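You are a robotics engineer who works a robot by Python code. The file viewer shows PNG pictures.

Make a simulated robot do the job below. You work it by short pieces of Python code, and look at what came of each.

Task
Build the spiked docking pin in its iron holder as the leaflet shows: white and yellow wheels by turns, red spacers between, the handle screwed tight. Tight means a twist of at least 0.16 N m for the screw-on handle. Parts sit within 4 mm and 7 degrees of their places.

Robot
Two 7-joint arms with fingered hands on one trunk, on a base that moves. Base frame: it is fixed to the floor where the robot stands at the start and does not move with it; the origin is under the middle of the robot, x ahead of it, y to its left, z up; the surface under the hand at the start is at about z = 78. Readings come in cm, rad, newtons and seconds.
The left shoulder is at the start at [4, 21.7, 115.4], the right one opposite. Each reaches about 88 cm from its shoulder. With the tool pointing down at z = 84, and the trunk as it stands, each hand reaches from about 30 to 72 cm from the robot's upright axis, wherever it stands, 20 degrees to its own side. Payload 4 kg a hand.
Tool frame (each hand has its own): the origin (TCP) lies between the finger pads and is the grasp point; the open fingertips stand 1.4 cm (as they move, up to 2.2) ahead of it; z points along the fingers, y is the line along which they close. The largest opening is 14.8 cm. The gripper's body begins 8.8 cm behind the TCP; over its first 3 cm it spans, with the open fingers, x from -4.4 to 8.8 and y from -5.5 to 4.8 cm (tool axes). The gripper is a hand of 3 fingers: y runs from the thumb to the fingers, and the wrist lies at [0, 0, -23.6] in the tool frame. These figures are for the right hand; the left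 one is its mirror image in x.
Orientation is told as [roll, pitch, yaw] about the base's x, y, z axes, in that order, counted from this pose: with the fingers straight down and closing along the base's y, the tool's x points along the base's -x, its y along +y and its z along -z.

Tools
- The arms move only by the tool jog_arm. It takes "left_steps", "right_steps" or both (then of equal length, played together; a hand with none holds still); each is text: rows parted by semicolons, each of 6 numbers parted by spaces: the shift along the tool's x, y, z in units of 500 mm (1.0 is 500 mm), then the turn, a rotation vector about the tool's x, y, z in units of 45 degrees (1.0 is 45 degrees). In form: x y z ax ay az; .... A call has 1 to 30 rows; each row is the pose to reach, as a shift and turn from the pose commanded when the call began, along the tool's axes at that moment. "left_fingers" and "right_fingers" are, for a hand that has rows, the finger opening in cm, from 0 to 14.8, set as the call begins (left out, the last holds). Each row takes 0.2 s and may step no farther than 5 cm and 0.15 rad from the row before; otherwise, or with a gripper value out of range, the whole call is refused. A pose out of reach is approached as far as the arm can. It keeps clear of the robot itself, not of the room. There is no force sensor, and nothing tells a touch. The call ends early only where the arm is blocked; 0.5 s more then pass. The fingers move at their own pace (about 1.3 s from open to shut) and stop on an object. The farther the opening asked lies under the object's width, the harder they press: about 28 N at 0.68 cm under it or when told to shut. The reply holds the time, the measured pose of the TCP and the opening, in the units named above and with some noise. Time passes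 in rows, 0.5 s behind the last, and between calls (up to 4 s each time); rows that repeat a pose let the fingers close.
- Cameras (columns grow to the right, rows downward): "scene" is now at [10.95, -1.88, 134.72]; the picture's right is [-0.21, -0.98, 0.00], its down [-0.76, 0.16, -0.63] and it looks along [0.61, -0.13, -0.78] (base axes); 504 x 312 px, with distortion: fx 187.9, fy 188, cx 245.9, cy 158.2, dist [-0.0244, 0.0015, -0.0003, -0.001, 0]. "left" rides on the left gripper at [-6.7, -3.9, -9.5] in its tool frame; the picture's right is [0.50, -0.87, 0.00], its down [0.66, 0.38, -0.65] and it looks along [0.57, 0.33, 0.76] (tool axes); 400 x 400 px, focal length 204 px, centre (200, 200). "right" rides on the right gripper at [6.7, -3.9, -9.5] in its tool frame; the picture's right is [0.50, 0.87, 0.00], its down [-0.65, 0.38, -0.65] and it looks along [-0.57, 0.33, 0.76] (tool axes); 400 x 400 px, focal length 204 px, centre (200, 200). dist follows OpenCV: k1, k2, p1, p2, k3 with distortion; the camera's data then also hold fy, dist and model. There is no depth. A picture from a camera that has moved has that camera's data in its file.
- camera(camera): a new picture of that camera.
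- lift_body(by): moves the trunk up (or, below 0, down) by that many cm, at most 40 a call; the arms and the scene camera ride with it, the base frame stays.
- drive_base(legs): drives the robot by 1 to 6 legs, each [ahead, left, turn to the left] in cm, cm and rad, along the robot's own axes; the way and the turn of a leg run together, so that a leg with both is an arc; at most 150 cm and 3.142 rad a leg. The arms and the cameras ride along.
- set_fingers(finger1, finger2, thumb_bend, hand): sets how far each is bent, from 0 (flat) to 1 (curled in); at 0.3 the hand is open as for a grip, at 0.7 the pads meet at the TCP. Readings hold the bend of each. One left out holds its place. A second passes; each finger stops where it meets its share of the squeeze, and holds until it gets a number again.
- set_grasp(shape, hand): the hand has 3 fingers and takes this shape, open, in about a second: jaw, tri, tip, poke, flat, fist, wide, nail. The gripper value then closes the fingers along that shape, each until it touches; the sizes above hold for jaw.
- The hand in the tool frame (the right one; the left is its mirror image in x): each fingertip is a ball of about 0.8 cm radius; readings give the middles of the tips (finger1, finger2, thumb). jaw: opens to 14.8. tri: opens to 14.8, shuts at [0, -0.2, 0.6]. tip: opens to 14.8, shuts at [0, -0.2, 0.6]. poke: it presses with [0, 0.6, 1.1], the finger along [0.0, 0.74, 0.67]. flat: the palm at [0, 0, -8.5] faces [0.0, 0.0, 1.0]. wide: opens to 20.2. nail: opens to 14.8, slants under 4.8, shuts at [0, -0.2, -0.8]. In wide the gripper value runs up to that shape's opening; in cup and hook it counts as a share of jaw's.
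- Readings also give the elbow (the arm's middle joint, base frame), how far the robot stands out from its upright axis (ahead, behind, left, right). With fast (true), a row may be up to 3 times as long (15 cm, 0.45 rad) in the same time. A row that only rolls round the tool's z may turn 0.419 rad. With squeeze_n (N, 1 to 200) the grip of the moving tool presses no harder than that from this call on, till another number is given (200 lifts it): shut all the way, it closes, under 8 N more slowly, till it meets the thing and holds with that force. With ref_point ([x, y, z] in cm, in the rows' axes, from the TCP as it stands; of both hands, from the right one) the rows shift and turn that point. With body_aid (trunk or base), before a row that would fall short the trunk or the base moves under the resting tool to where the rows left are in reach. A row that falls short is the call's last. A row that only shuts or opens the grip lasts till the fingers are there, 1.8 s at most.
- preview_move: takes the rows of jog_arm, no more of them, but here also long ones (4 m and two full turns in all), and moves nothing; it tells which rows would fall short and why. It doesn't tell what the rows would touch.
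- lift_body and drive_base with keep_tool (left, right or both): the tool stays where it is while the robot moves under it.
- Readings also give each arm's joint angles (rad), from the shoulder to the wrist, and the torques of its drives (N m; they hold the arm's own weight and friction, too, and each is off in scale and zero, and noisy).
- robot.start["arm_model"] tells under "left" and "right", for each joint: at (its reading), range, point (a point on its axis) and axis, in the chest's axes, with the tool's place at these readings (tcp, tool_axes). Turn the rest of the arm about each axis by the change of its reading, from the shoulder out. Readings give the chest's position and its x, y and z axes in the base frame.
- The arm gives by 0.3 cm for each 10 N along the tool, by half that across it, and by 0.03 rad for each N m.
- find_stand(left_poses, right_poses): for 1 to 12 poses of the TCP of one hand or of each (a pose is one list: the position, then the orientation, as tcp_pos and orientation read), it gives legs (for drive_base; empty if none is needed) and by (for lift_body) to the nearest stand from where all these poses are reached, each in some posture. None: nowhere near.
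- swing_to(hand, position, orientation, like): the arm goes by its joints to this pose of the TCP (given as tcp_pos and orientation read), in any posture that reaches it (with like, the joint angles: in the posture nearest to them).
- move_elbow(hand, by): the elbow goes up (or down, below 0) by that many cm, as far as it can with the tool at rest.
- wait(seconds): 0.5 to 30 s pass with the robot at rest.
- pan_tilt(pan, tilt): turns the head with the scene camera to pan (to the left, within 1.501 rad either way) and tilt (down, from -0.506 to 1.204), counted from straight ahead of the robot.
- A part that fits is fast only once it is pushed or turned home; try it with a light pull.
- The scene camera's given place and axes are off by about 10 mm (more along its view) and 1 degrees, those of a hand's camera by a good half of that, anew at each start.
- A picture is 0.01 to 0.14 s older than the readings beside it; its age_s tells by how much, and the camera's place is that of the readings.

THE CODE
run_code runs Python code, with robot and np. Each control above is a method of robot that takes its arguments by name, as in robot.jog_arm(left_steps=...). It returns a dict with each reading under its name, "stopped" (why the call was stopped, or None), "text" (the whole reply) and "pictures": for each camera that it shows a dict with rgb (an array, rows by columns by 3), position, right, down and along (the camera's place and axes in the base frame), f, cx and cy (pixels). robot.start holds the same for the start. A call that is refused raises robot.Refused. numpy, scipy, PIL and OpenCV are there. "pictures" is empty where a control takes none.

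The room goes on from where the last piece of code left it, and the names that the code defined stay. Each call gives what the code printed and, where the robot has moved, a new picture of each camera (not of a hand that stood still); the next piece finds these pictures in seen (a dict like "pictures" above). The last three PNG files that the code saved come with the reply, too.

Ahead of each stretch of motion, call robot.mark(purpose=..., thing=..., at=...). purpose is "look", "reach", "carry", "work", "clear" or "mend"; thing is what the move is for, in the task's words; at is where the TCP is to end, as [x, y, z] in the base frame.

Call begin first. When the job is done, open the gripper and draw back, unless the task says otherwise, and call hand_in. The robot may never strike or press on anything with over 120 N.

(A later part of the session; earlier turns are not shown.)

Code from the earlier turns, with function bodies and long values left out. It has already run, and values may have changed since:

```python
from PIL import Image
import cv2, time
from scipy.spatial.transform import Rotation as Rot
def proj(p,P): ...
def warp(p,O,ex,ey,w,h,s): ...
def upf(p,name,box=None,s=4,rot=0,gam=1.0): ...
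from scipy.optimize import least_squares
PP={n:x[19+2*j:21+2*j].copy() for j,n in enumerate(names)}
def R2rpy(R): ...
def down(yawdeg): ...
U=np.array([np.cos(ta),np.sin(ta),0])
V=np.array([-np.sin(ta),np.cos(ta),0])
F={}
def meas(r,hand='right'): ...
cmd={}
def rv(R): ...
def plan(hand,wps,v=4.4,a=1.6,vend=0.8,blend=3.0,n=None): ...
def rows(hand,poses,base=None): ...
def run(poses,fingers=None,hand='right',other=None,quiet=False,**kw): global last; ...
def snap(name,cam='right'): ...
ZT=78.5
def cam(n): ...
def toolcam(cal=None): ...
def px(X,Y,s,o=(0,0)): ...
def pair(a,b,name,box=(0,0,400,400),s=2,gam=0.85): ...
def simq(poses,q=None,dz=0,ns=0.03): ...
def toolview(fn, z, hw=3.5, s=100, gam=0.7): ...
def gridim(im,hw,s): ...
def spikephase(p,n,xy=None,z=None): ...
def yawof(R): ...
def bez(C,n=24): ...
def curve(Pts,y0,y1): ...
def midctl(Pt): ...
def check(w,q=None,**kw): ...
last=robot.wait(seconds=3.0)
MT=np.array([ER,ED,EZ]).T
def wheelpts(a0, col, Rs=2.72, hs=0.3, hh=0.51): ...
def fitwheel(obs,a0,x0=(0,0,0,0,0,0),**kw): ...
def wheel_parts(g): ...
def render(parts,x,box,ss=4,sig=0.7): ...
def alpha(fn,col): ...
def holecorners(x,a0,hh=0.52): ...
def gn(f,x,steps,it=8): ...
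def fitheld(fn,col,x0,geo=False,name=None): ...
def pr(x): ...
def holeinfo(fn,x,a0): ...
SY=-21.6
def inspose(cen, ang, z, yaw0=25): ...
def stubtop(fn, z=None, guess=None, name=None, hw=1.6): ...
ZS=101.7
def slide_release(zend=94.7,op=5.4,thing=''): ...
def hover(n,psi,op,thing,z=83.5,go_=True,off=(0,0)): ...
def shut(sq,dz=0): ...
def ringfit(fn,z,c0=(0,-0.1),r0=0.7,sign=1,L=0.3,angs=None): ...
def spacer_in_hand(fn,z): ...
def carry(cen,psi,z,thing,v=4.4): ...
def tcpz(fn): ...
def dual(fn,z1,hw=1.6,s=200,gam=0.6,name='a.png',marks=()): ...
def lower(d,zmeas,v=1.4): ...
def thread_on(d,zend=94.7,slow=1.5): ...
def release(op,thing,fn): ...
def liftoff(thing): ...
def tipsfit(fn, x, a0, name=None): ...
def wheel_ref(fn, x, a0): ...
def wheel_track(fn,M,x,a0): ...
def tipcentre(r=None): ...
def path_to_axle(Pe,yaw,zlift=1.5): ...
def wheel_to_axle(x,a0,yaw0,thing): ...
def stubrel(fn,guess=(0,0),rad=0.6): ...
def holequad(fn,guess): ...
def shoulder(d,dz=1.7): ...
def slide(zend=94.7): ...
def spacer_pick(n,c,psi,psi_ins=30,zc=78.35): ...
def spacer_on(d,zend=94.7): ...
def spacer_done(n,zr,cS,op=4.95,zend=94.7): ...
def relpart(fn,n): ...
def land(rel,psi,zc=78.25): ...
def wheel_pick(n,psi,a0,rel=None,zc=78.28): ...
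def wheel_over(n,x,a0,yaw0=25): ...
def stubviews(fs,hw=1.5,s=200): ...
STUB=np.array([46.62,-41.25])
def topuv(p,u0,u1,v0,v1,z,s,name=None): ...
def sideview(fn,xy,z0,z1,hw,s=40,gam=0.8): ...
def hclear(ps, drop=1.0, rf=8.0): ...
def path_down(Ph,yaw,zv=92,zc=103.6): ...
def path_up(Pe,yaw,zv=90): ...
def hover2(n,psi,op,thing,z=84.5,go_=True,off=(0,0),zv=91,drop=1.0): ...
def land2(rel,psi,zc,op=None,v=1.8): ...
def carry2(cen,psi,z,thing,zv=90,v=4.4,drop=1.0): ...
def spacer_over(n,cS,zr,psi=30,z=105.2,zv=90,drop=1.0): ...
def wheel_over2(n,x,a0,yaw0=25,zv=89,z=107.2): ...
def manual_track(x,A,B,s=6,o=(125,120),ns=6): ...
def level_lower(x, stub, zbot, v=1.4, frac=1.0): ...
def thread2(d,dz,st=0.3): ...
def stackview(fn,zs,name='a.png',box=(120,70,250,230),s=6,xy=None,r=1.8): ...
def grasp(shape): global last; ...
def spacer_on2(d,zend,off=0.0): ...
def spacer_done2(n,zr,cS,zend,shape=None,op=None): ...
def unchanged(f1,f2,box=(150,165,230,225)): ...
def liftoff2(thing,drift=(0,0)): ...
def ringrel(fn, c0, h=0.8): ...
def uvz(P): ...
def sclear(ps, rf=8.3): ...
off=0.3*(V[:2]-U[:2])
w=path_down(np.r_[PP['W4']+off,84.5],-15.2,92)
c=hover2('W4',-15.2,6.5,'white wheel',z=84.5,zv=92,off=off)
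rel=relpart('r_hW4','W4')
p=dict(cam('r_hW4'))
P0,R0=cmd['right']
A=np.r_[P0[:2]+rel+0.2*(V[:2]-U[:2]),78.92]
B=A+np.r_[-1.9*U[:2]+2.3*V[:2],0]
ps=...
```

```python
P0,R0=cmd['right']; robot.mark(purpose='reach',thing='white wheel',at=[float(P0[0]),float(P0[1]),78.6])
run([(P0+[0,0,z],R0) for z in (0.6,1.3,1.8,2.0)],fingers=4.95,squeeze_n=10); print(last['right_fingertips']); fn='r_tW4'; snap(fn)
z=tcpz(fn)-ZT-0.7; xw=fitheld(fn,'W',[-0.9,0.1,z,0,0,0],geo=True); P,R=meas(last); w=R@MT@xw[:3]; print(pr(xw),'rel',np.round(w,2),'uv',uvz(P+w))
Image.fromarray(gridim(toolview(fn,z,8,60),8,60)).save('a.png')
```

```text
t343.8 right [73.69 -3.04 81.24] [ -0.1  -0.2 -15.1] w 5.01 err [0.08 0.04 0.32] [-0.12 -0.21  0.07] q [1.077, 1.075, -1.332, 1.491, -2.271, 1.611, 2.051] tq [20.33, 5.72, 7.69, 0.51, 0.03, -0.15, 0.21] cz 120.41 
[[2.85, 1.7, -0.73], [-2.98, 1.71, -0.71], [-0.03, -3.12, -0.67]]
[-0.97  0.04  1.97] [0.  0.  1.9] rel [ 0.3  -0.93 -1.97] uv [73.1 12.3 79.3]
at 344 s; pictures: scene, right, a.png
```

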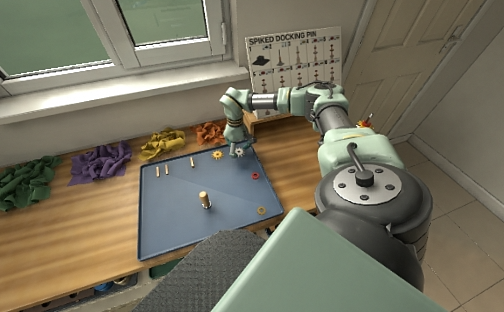

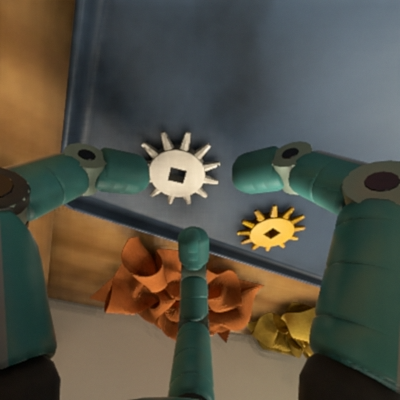

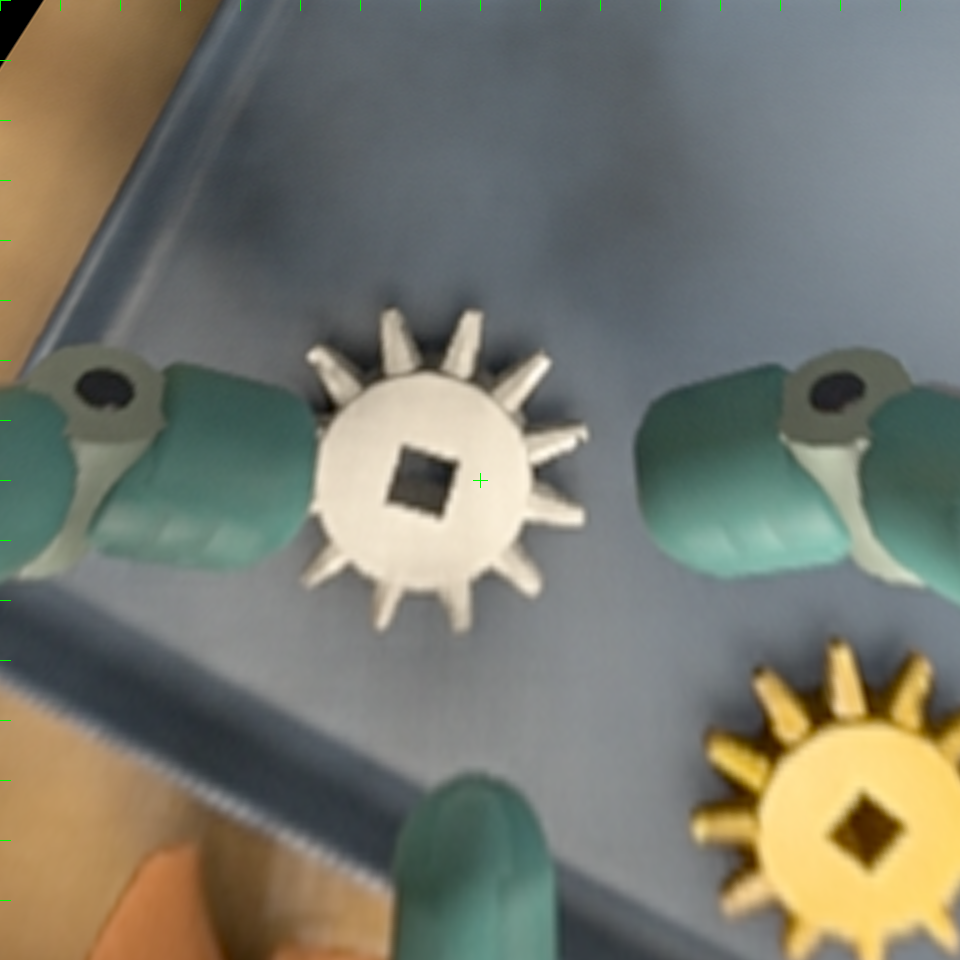

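```python
a0=15; x=wheel_pick('W4',-17.0,a0,rel=w[:2])
Pe=np.r_[STUB,107]; ps=plan('right',path_up(Pe,53.4,85),blend=2,v=1.0); print(sclear(ps))
```

```text
t345.2 right [73.87 -3.82 78.66] [ -0.1  -0.1 -17.1] w 5.0 err [-0.04  0.2   0.38] [-0.14 -0.08 -0.09] q [1.025, 1.052, -1.319, 1.415, -2.258, 1.55, 2.058] tq [17.38, 4.48, 6.82, 0.32, 0.16, -0.2, 0.2] cz 120.45 
[[2.85, 1.7, -0.73], [-2.98, 1.71, -0.71], [-0.03, -3.12, -0.67]]
ball heights [0.89, 0.87, 0.83]
on tray [ 0.04 -0.   -0.56] [0.  0.  0.2]
t346.0 right [74.  -3.8 78.6] [  0.1  -0.1 -17.2] w 3.96 err [0.09 0.22 0.32] [ 0.02 -0.13 -0.15] q [1.025, 1.052, -1.319, 1.417, -2.258, 1.548, 2.058] tq [17.48, 5.72, 6.79, 0.22, 0.12, 0.06, 0.19] cz 120.45 
[[2.47, 1.31, -0.71], [-2.45, 1.39, -0.75], [-0.01, -3.0, -0.85]]
ball heights [0.81, 0.85, 0.95]
t347.6 right [73.94 -3.84 81.66] [ -0.1   0.  -17.2] w 3.41 err [0.03 0.18 0.18] [-0.05  0.02 -0.15] q [1.08, 1.086, -1.321, 1.473, -2.265, 1.623, 2.047] tq [19.59, 5.35, 7.91, 0.88, 0.11, -0.1, 0.21] cz 120.45 
[[2.18, 1.02, -0.38], [-2.16, 0.91, -0.39], [-0.05, -3.37, -0.83]]
held [-0.34 -0.19 -0.08] [ 0.6 -2.8  0.4] 0.28 [-0.42 -0.23 -0.53] (array([-0.33913025, -0.17626084, -0.08167658]), np.float64(15.973446930716214), array([0.97404955, 0.96950274, 1.02917119, 1.00184018]))
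(3.69, array([72.5,  6.1, 88.9]))
at 348 s; pictures: scene, right, a.png
```

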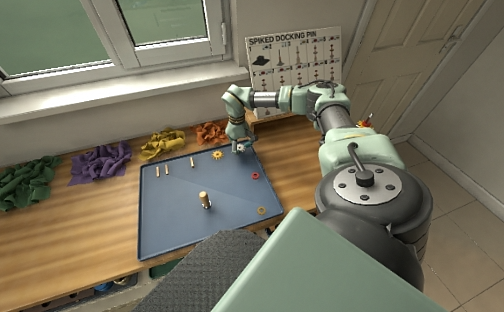

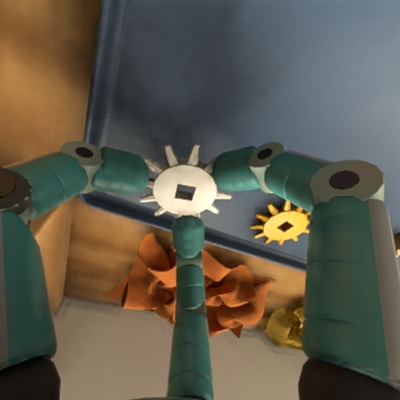

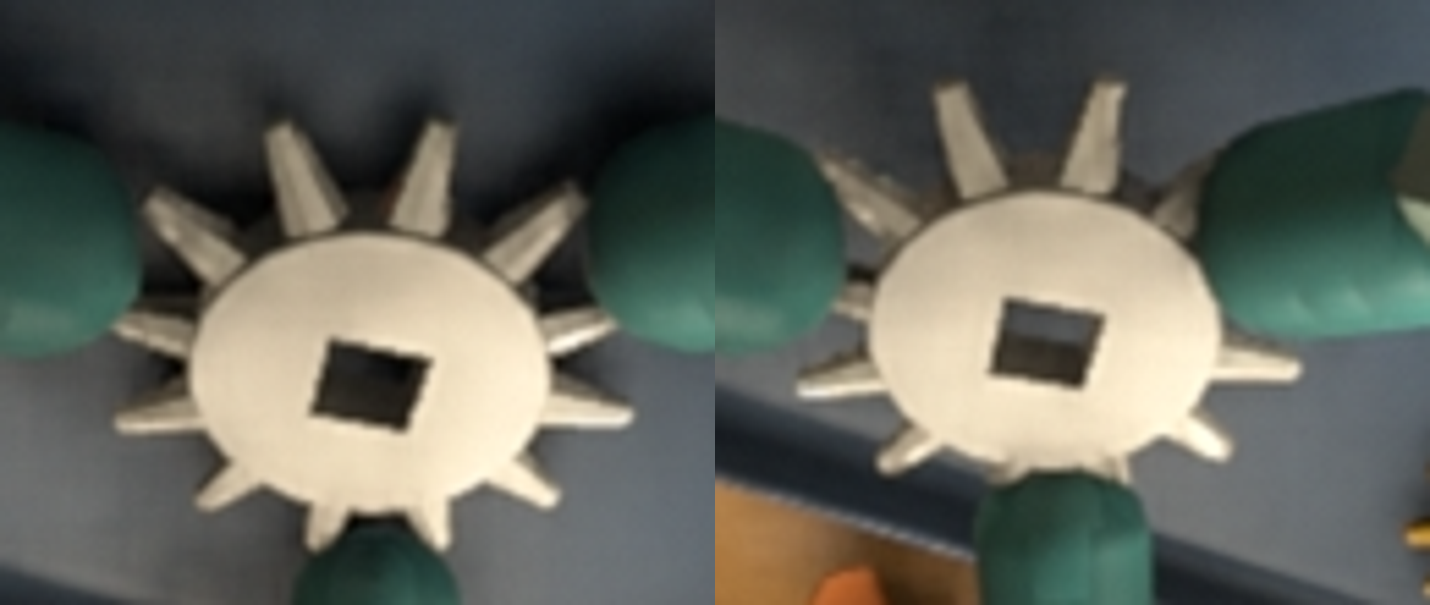

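```python
hc,rel=wheel_over2('W4',x,a0,zv=85); print(tipcentre()); pair('r_uW4','r_aW4','b.png',(125,120,245,230),6,gam=0.9)
```

```text
psi 53.773084259179285
rows 17 margins [1.42 0.52 1.18 0.72 0.5  0.53 0.97] err 0.0 umax 72.5 z near handle None qend [ 1.29  2.05 -1.17  1.4  -2.22  2.16 -0.44] every row is in reach
handle gap 16.85
t351.8 right [ 46.38 -40.98 107.2 ] [-0.1  0.1 53.5] w 4.0 err [0.03 0.12 0.2 ] [-0.13  0.02 -0.26] q [1.349, 2.044, -1.176, 1.424, -2.295, 2.225, -0.466] tq [-2.91, 3.4, 7.94, -1.4, 0.09, -0.25, 0.28] cz 120.75 
[[3.36, 1.76, -0.14], [-0.79, 0.32, -0.79], [-0.01, -3.1, -0.85]]
hole [ 0.15 -0.2  -0.06] 40.7 [3.34 1.38 0.97 1.7 ]
r_aW4 stub rel [-0.2  -0.77] score 0.013 z 5.51 world [ 46.49 -41.77]
[ 0.13 -0.91 -0.59]
at 352 s; pictures: scene, right, a.png, b.png
```

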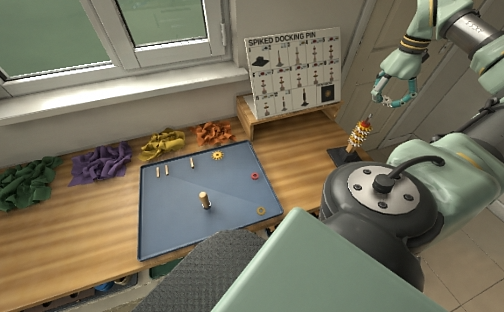

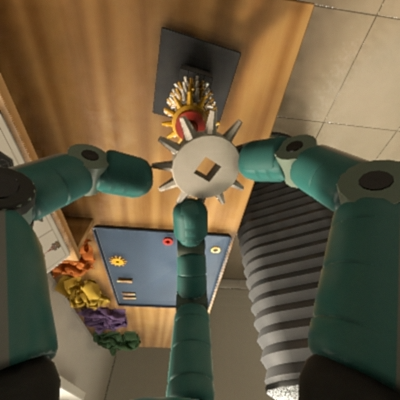

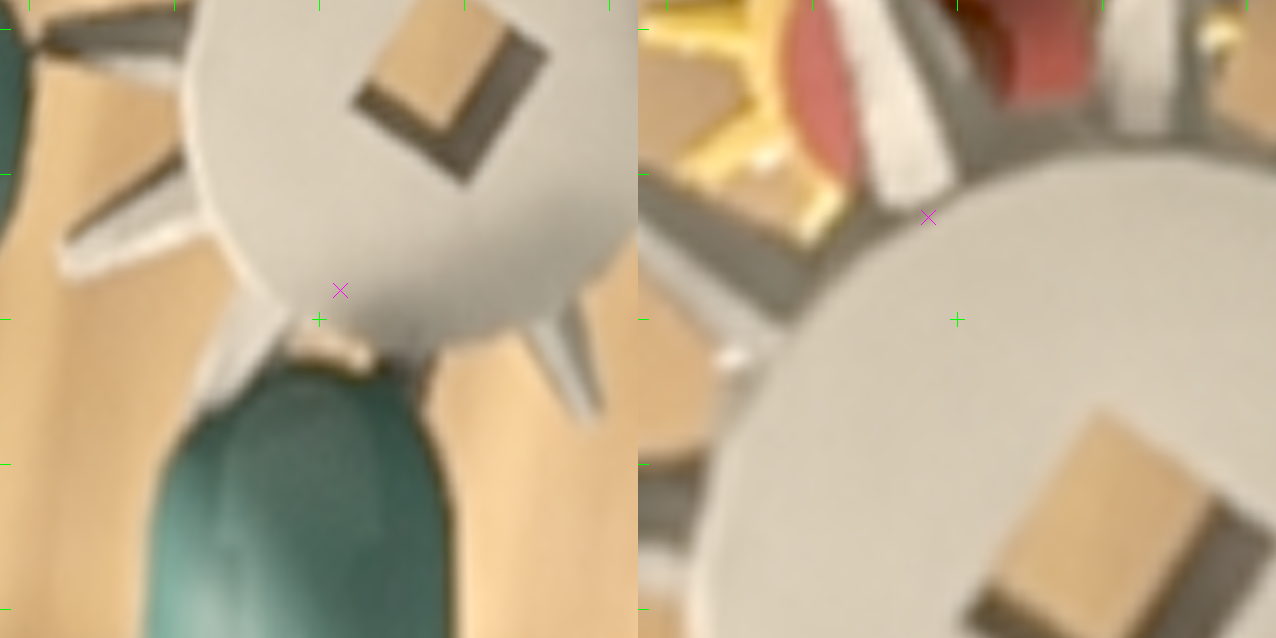

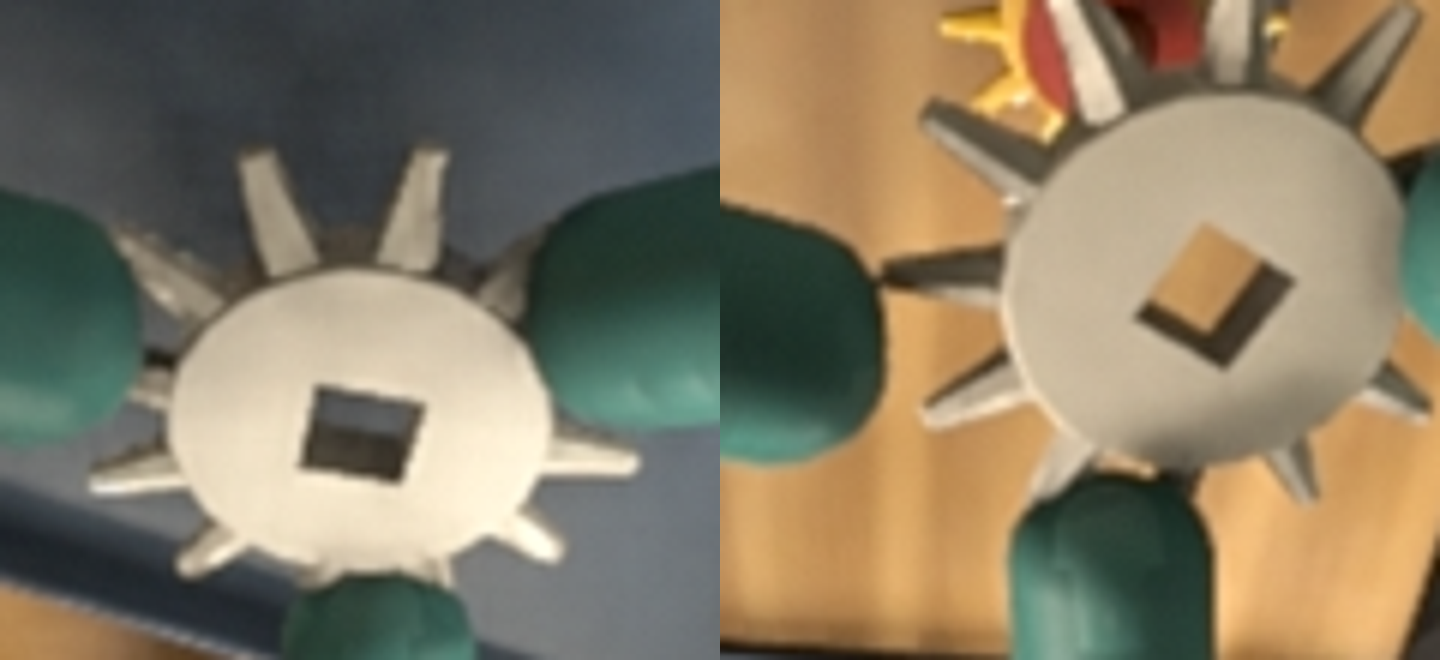

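```python
snap('r_a2W4'); pair('r_aW4','r_a2W4','a.png',(140,95,265,225),6,gam=0.9); print(unchanged('r_aW4','r_a2W4',(160,120,250,210)))
```

```text
((0.02422217154005324, -0.06441773504354131), 1.0012479805652006)
at 354 s; pictures: a.png
```

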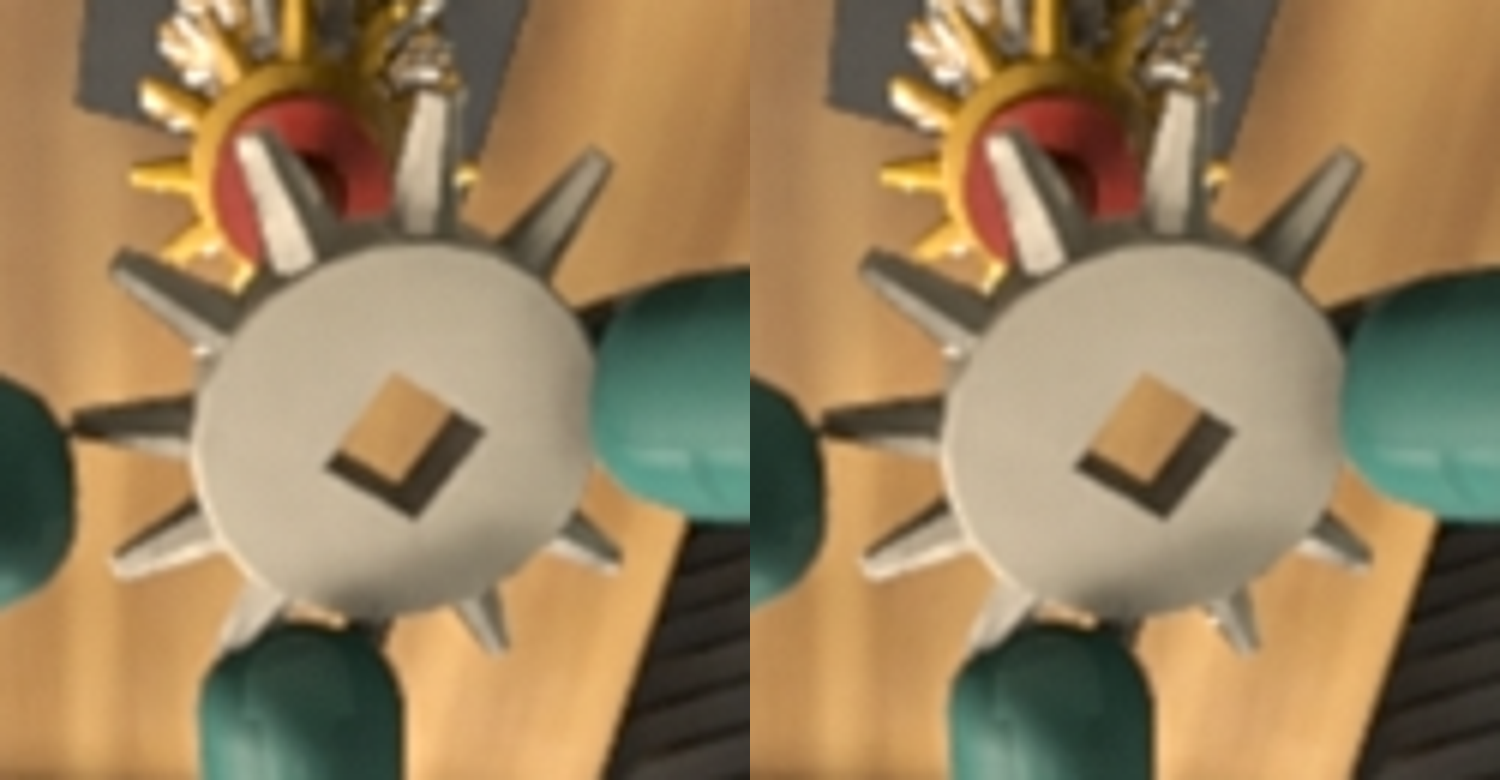

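```python
def ideal_fit(sp,co,x0,s,o,Rs=2.8):
    tc=toolcam(); M=np.array([[Rs*np.cos(np.radians(a)),Rs*np.sin(np.radians(a)),0.33] for a in sp]+[[0.707*np.cos(np.radians(a)),0.707*np.sin(np.radians(a)),0] for a in co])
    uv=np.array([px(X,Y,s,o) for X,Y in list(sp.values())+list(co.values())])
    f=lambda y:(proj(tc,(M@Rot.from_rotvec(y[3:]).as_matrix().T+y[:3])@MT.T)-uv).ravel()/0.4
    r=least_squares(f,x0,loss='soft_l1'); sd=np.sqrt(np.diag(np.linalg.inv(r.jac.T@r.jac))); print(pr(r.x),'sd',pr(sd),'rms',round(np.sqrt(np.mean(r.fun**2))*0.4,2)); print(np.round(r.fun.reshape(-1,2)*0.4,1).tolist()); return r.x
sp={225:(255,133),255:(428,90),285:(598,152),15:(620,563),45:(500,652),135:(115,567),165:(76,425),195:(118,260)}; co={240:(397,372),330:(487,430),60:(414,521),150:(323,466)}
for Rs in (2.75,2.8,2.85): x4=ideal_fit(sp,co,[0.9,-1.5,0,0,0,0.33],6,(140,95),Rs)
x4=ideal_fit(sp,co,[0.9,-1.5,0,0,0,0.33],6,(140,95),2.8)
# the same fit on the picture of the wheel lying on the tray, whose height is known
spl={255:(283,122),285:(443,122),15:(632,413),45:(555,500),135:(200,500),165:(117,423),225:(152,197),315:(578,192)}; col={240:(331,339),330:(435,360),60:(406,433),150:(309,414)}
xl=ideal_fit(spl,col,[0,0,-0.6,0,0,0],5.5,(125,130),2.8); print('tray z',tcpz('r_lW4')-ZT-0.7)
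Rw=Rot.from_rotvec(x4[3:]).as_matrix(); print('normal',np.round(Rw[:,2],3),np.degrees(np.arccos(Rw[2,2])))
for t in last['right_fingertips']: print(np.round(Rw.T@(MT.T@np.array(t)-x4[:3]),2))
```

```text
[ 0.9  -1.75 -0.19] [-8.  -9.2 21.9] sd [0.01 0.02 0.04] [0.8 0.8 0.3] rms 0.51
[[-0.2, -0.2], [1.7, 0.3], [0.3, 0.5], [-0.4, 0.2], [0.4, 0.0], [0.8, 0.3], [-0.5, 0.0], [-0.2, 0.1], [-0.7, -0.4], [-0.4, -0.4], [0.3, -0.6], [0.1, -0.1]]
[ 0.9  -1.65 -0.02] [-8.  -9.2 21.9] sd [0.01 0.02 0.05] [0.8 0.8 0.3] rms 0.54
[[-0.2, -0.2], [1.7, 0.3], [0.3, 0.4], [-0.4, 0.2], [0.4, 0.0], [0.7, 0.3], [-0.5, 0.1], [-0.2, 0.1], [-0.7, -0.2], [-0.7, -0.4], [0.2, -0.8], [0.3, -0.2]]
[ 0.91 -1.55  0.15] [-8.  -9.2 21.9] sd [0.01 0.02 0.05] [0.8 0.8 0.3] rms 0.57
[[-0.3, -0.2], [1.7, 0.3], [0.3, 0.4], [-0.4, 0.2], [0.5, 0.0], [0.8, 0.3], [-0.5, 0.0], [-0.2, 0.1], [-0.7, -0.1], [-0.9, -0.4], [0.1, -1.1], [0.6, -0.3]]
[ 0.9  -1.65 -0.02] [-8.  -9.2 21.9] sd [0.01 0.02 0.05] [0.8 0.8 0.3] rms 0.54
[[-0.2, -0.2], [1.7, 0.3], [0.3, 0.4], [-0.4, 0.2], [0.4, 0.0], [0.7, 0.3], [-0.5, 0.1], [-0.2, 0.1], [-0.7, -0.2], [-0.7, -0.4], [0.2, -0.8], [0.3, -0.2]]
[ 0.08 -0.06 -0.62] [-0.4 -0.2  0.1] sd [0.01 0.05 0.07] [0.9 0.7 0.4] rms 0.5
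[[-1.0, 0.1], [0.4, -0.2], [-0.6, 0.6], [-0.6, 0.0], [0.3, 0.8], [0.2, -0.2], [-1.1, 0.1], [0.9, 0.2], [0.2, -0.2], [-0.5, -0.4], [0.2, -0.2], [0.5, -0.0]]
tray z -0.5649696723710036
normal [-0.181  0.104  0.978] 12.05635254123271
[ 1.95 -1.15 -0.57]
[-0.08  2.79 -0.3 ]
[-3.35  1.53 -0.15]
at 354 s; pictures: none, as the robot has not moved
```

```python
# where the stub was, in commanded coordinates, at the earlier wheel insertions
for fn,h in (('r_cW3',(-0.17,-0.17,-0.29)),('r_cY3',(-0.13,-0.08,-0.18)),('r_cY2',(-0.61,-0.33,0.1)),('r_dR7',(-0.08,-0.12,0.6))):
    P,R=F[fn]['cmd']; print(fn,np.round(P+R@MT@np.array(h),2))
def wheel_move(x,a0,S,zbot,n=10,yaw0=None):
    P0,R0=cmd['right']; Rw=Rot.from_rotvec(x[3:]).as_matrix(); b=MT@(x[:3]+0.7*Rw[:,2])
    psi0=SY-120+a0; y0=yawof(R0)-np.degrees(x[5])*0 if yaw0 is None else yaw0; psi0=(psi0-y0+45)%90-45+y0
    Rn=down(psi0)@MT@Rw.T@MT.T; B0=P0+R0@b; B1=np.r_[S,zbot-0.2]; d=rv(Rn@R0.T); ps=[]
    for k in range(1,n+1):
        t=0.5-0.5*np.cos(np.pi*k/n); Rk=Rot.from_rotvec(d*t).as_matrix()@R0; ps.append((B0+(B1-B0)*t-Rk@b,Rk))
    return ps
ps=wheel_move(x4,15,np.array([46.57,-41.38]),102.15,n=12); print(np.round(ps[-1][0],2),np.round(np.degrees(R2rpy(ps[-1][1])),1)); o=simq(ps); print(np.round(o[-1][0],2),o[-1][1])
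print(robot.preview_move(right_steps=rows('right',ps))['text'][-200:])
```

```text
r_cW3 [ 46.56 -41.36  99.89]
r_cY3 [ 46.56 -41.37  99.88]
r_cY2 [ 46.56 -41.38 100.1 ]
r_dR7 [ 46.67 -41.37  98.05]
[ 46.98 -39.57 102.29] [ 6.1 10.4 75.9]
[ 1.    2.03 -1.21  1.59 -2.09  1.86 -0.46] 1.979000023511982e-14
every row is in reach
right fingertips at the last pose, as now bent (base frame): [[44.4, -42.1, 103.4], [47.0, -38.5, 103.2], [50.1, -40.2, 103.1]]
at 357 s; pictures: scene
```

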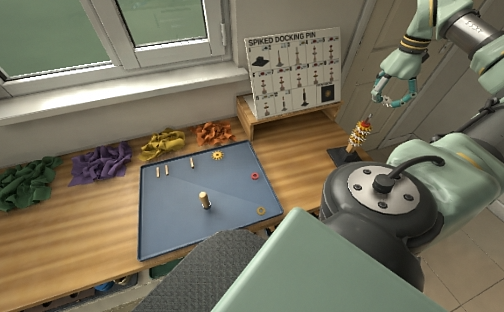

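```python
snap('r_a3W4'); u=unchanged('r_a2W4','r_a3W4',(160,120,250,210)); print(u); assert np.linalg.norm(u[0])<0.7
ps=wheel_move(x4,15,np.array([46.56,-41.37]),102.15,n=12)
robot.mark(purpose='carry',thing='white wheel',at=list(map(float,ps[-1][0])))
run(ps); print(last['right_fingertips']); snap('r_bW4'); pair('r_a3W4','r_bW4','a.png',(140,95,265,225),6,gam=0.9); print(unchanged('r_a3W4','r_bW4',(175,140,240,195)))
```

```text
((0.0001317734231847112, -0.0026314972419072546), 1.006242746423792)
t362.0 right [ 47.07 -39.59 102.49] [ 6.1 10.3 76. ] w 4.0 err [ 0.1  -0.03  0.2 ] [ 0.17 -0.01  0.12] q [1.267, 2.007, -1.278, 1.59, -2.337, 2.117, -0.599] tq [-0.71, 4.56, 8.71, -1.91, -0.01, -0.06, 0.24] cz 120.12 
[[3.36, 1.76, -0.14], [-0.79, 0.32, -0.79], [-0.01, -3.1, -0.85]]
((0.15629756847698673, -0.13221500156970123), 0.6892483395558816)
at 363 s; pictures: scene, right, a.png
```

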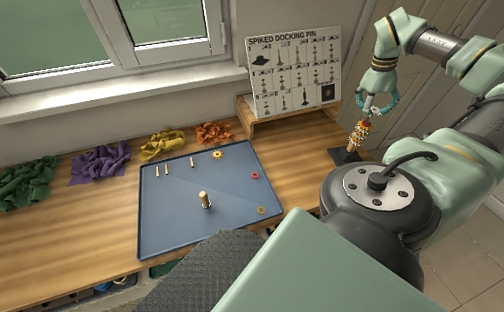

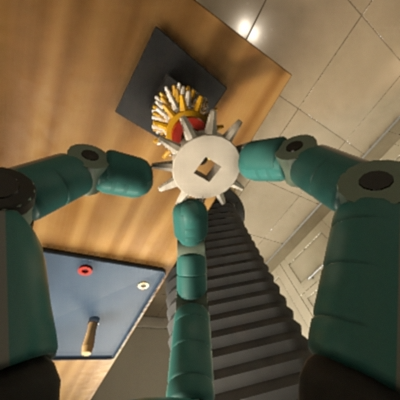

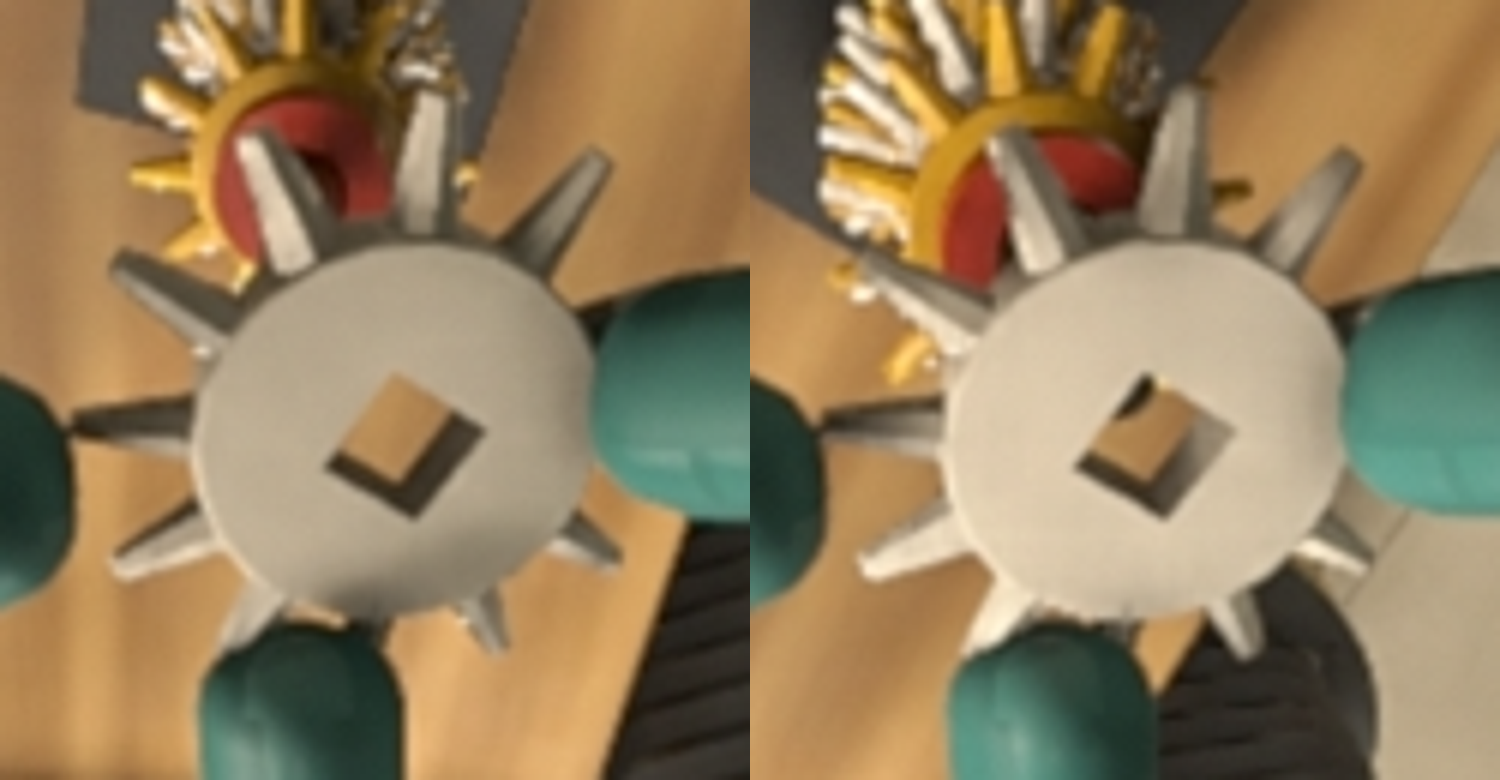

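```python
def wheelview(fn,x,zw,hw=1.5,s=200,gam=0.7,circ=None):
    p=toolcam(); p['rgb']=255*(F[fn]['rgb']/255.)**gam; A=MT@Rot.from_rotvec(x[3:]).as_matrix()
    im=gridim(warp(p,MT@x[:3]+A@np.array([-hw,-hw,zw]),A[:,0],A[:,1],2*hw,2*hw,s).copy(),hw,s)
    for r in (circ or []):
        for a in np.linspace(0,6.28,40): cv2.circle(im,(int((hw+r*np.cos(a))*s),int((hw+r*np.sin(a))*s)),1,(255,0,255),-1)
    return im
P,R=meas(last); ztop=(P+R@MT@x4[:3])[2]+tcpz('r_bW4')-P[2]; print('wheel top',ztop)
Image.fromarray(np.hstack([wheelview('r_bW4',x4,ztop-ZS,1.5,220,circ=[0.33]),wheelview('r_bW4',x4,ztop-97.5,3.0,110,circ=[1.4,0.7])])).save('a.png')
```

```text
wheel top 102.82347706798772
at 363 s; pictures: a.png
```

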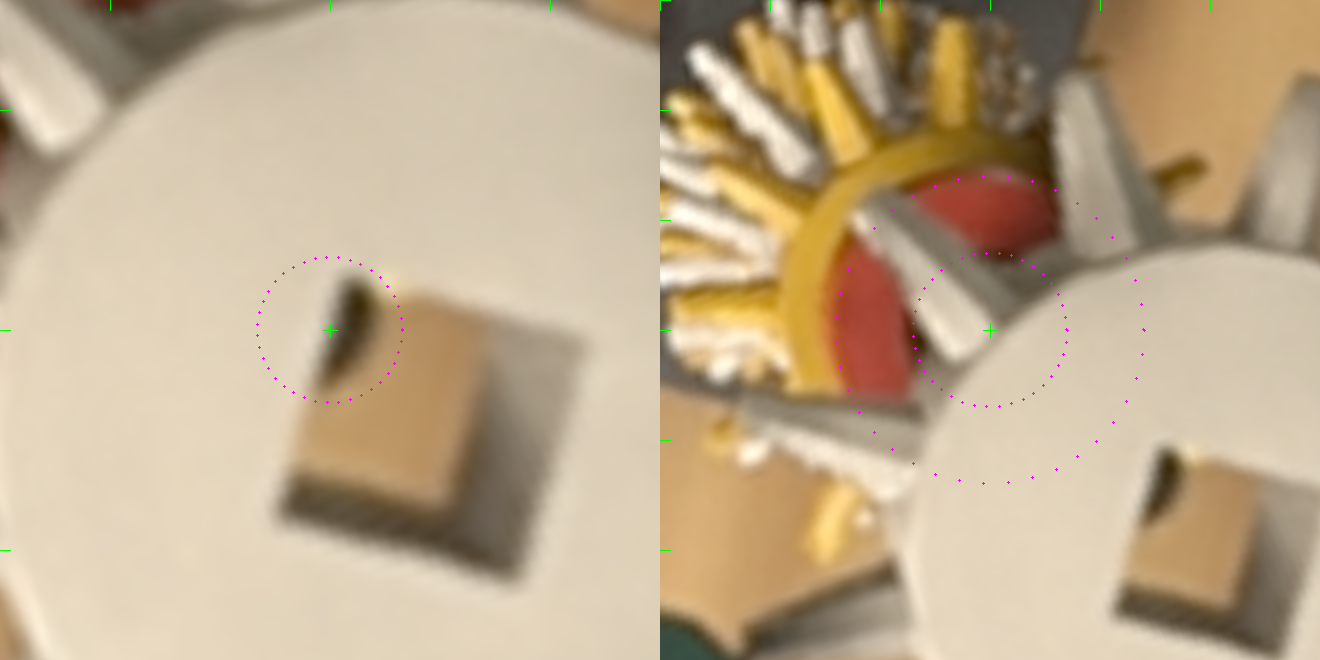

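```python
def wshift(x,d,zs):
    P0,R0=cmd['right']; A=R0@MT@Rot.from_rotvec(x[3:]).as_matrix(); w=A@np.r_[d,0]; w[2]=0
    run([(P0+w+[0,0,-z],R0) for z in zs]); print(last['right_fingertips'])
wshift(x4,[-0.13,-0.07],[0.05,0.2,0.45,0.7,0.95,1.1]); snap('r_cW4'); print(unchanged('r_bW4','r_cW4',(175,140,240,195)))
P,R=meas(last); ztop=(P+R@MT@x4[:3])[2]+tcpz('r_cW4')-P[2]; print('wheel top',ztop)
Image.fromarray(np.hstack([wheelview('r_cW4',x4,ztop-ZS,1.5,220,circ=[0.33]),wheelview('r_cW4',x4,0,3.0,110)])).save('a.png')
```

```text
t366.2 right [ 47.12 -39.57 101.38] [ 6.1 10.3 76. ] w 4.0 err [0.03 0.08 0.19] [ 0.17 -0.01  0.12] q [1.288, 2.002, -1.319, 1.59, -2.327, 2.082, -0.574] tq [0.38, 4.5, 8.38, -1.42, -0.04, -0.24, 0.32] cz 120.12 
[[3.36, 1.76, -0.14], [-0.79, 0.32, -0.79], [-0.01, -3.1, -0.85]]
((0.08643466861089166, 0.040159722005345344), 0.9266519274976518)
wheel top 101.74347706798773
at 367 s; pictures: scene, right, a.png
```

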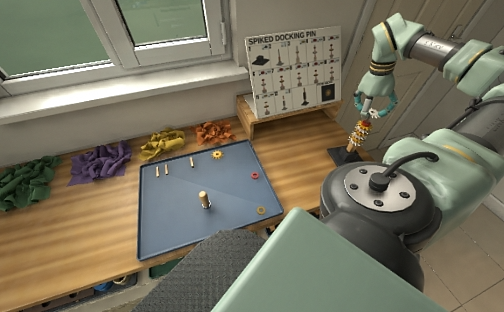

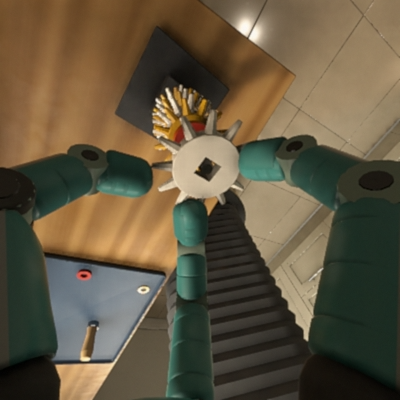

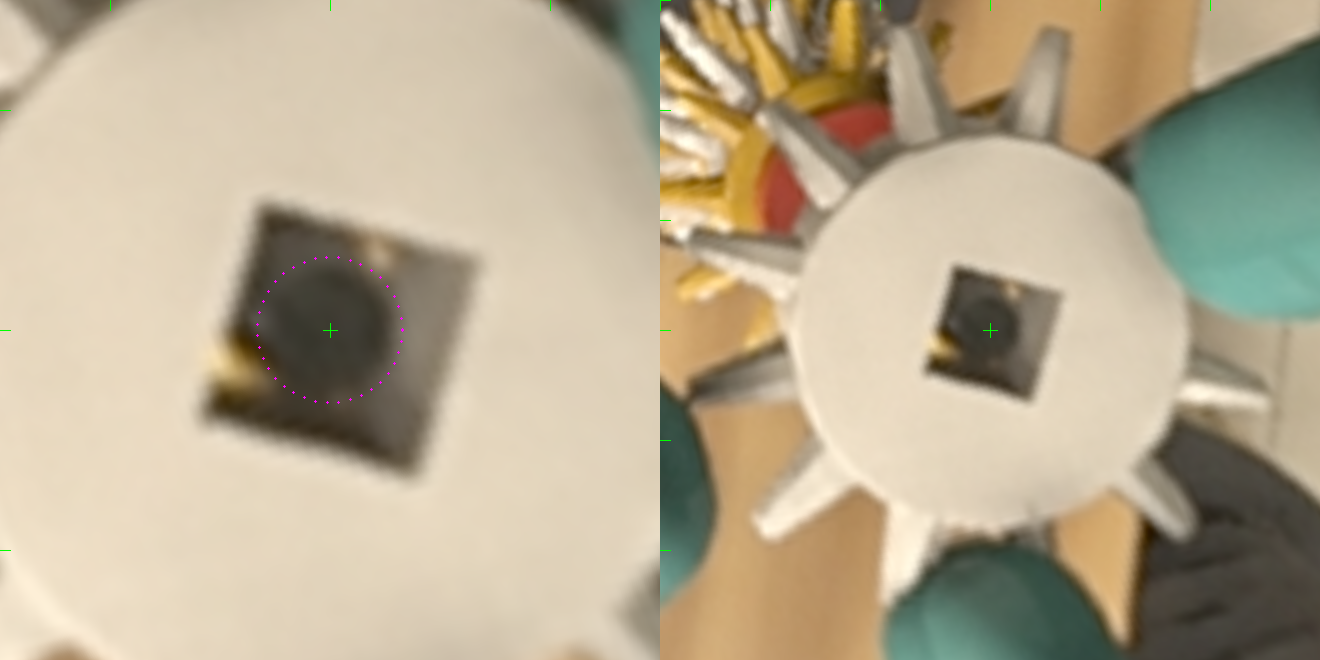

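```python
wshift(x4,[-0.02,-0.01],[0.25,0.5,0.75,1.0,1.25,1.5,1.75]); snap('r_dW4'); u=unchanged('r_cW4','r_dW4',(165,125,245,200)); print(u)
a=np.array(upf(F['r_dW4'],'a.png',(130,70,280,240),5,gam=0.9))
assert np.linalg.norm(u[0])<0.8 and abs(last['right_gripper_width']-4.0)<0.4
wshift(x4,[0,0],[0.3,0.7,1.0,1.15]); release(9,'white wheel','r_fW4')
Image.fromarray(np.hstack([a,stackview('r_fW4',[98.2,98.7],box=(130,70,280,240),s=5)])).save('a.png')
```

```text
t370.7 right [ 47.01 -39.74  99.73] [ 6.1 10.3 76. ] w 4.0 err [-0.1  -0.08  0.29] [ 0.17 -0.01  0.12] q [1.321, 1.997, -1.389, 1.593, -2.307, 2.025, -0.534] tq [0.41, 4.07, 8.33, -1.44, 0.0, -0.28, 0.34] cz 120.12 
[[3.36, 1.76, -0.14], [-0.79, 0.32, -0.79], [-0.01, -3.1, -0.85]]
((-0.16167209153228157, 0.6169126309152801), 0.58622323067983)
t372.7 right [ 47.1  -39.55  98.54] [ 6.2 10.3 75.9] w 4.0 err [-0.01  0.11  0.25] [ 0.2   0.1  -0.01] q [1.339, 1.995, -1.431, 1.597, -2.297, 1.99, -0.51] tq [0.1, 3.17, 8.22, -1.76, 0.02, -0.31, 0.28] cz 120.12 
[[3.36, 1.76, -0.14], [-0.79, 0.32, -0.79], [-0.01, -3.1, -0.85]]
opening 9.03
at 374 s; pictures: scene, right, a.png
```

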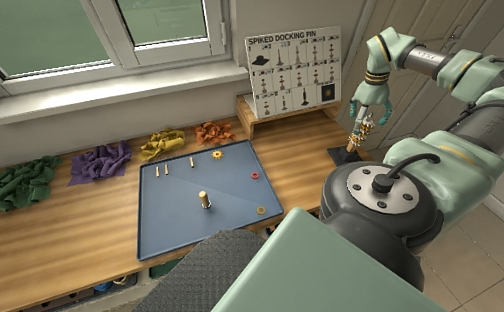

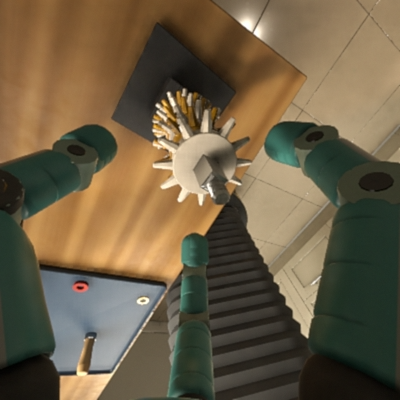

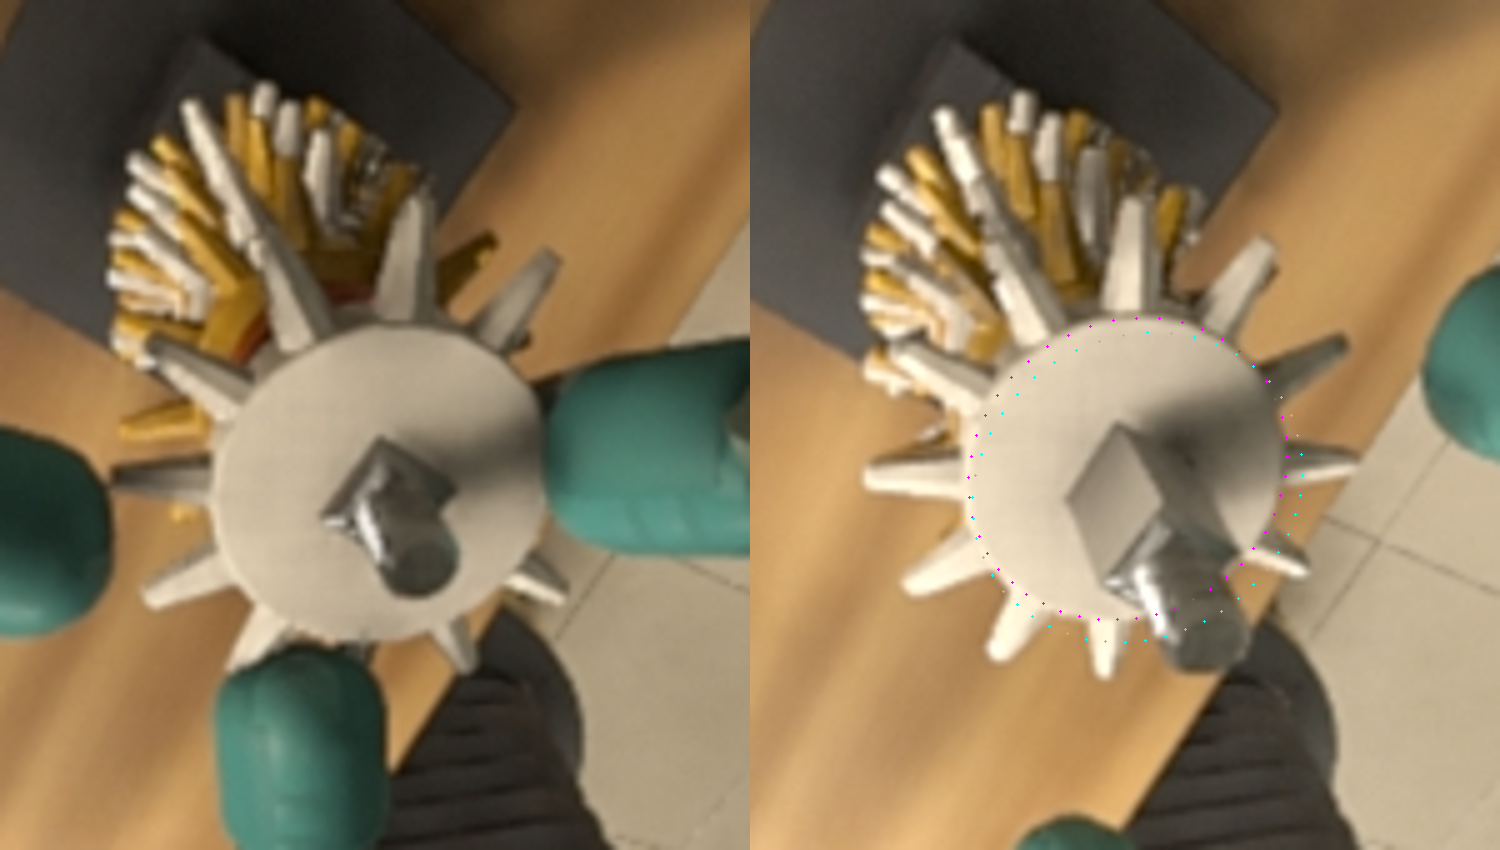

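```python
def path_down(Ph,yaw,zv=92,zc=103.6):
    P0,R0=cmd['right']; y0=yawof(R0); tl=rv(R0@down(y0).T); zc=zc+6*np.linalg.norm(tl); A=np.r_[P0[:2],max(zc,P0[2])]; Ph=np.array(Ph,float); B=np.r_[Ph[:2],zv]
    pts=bez([A,A+[0,0,6],midctl(Ph),B+[0,0,10]-2*V,B]); cv=curve(pts,y0,yaw); n=len(cv)
    cv=[(p,Rot.from_rotvec(tl*max(0,1-2*i/n)).as_matrix()@R) for i,(p,R) in enumerate(cv)]
    return [(A,R0)]*int(P0[2]<zc)+cv[1:]+[(Ph,down(yaw))]
c=hover2('R6',47.4,None,'red spacer',z=85.5,zv=88,drop=2.0); rel=relpart('r_hR6','R6'); print('part',c[0]@U[:2],c[0]@V[:2])
```

```text
rows 16 margins [1.54 0.56 1.03 0.37 0.55 0.62 1.68] err 0.0 umax 59.0 z near handle None qend [ 1.2   1.36 -1.54  2.1  -2.28  1.58  1.32] every row is in reach
handle gap 11.22
t377.8 right [59.72 -2.81 85.64] [ 0.1  0.2 47.4] w 9.03 err [0.07 0.12 0.14] [-0.05  0.2  -0.02] q [1.255, 1.372, -1.607, 2.115, -2.269, 1.56, 1.344] tq [12.73, 3.23, 7.59, 0.85, -0.03, -0.18, 0.3] cz 120.5 
[[4.64, 2.74, 0.56], [-4.6, 2.55, 0.69], [0.03, -5.28, 0.58]]
R6 [59.65136204 -2.93103416] (array([59.67113472, -2.91206313]), np.float64(78.94773619627087), np.float64(1.501475863574469))
R6 rel [-0.1  -0.06] via world [-0.05 -0.1 ]
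part 58.86930746811711 10.174923523130317
at 378 s; pictures: scene, right, a.png
```

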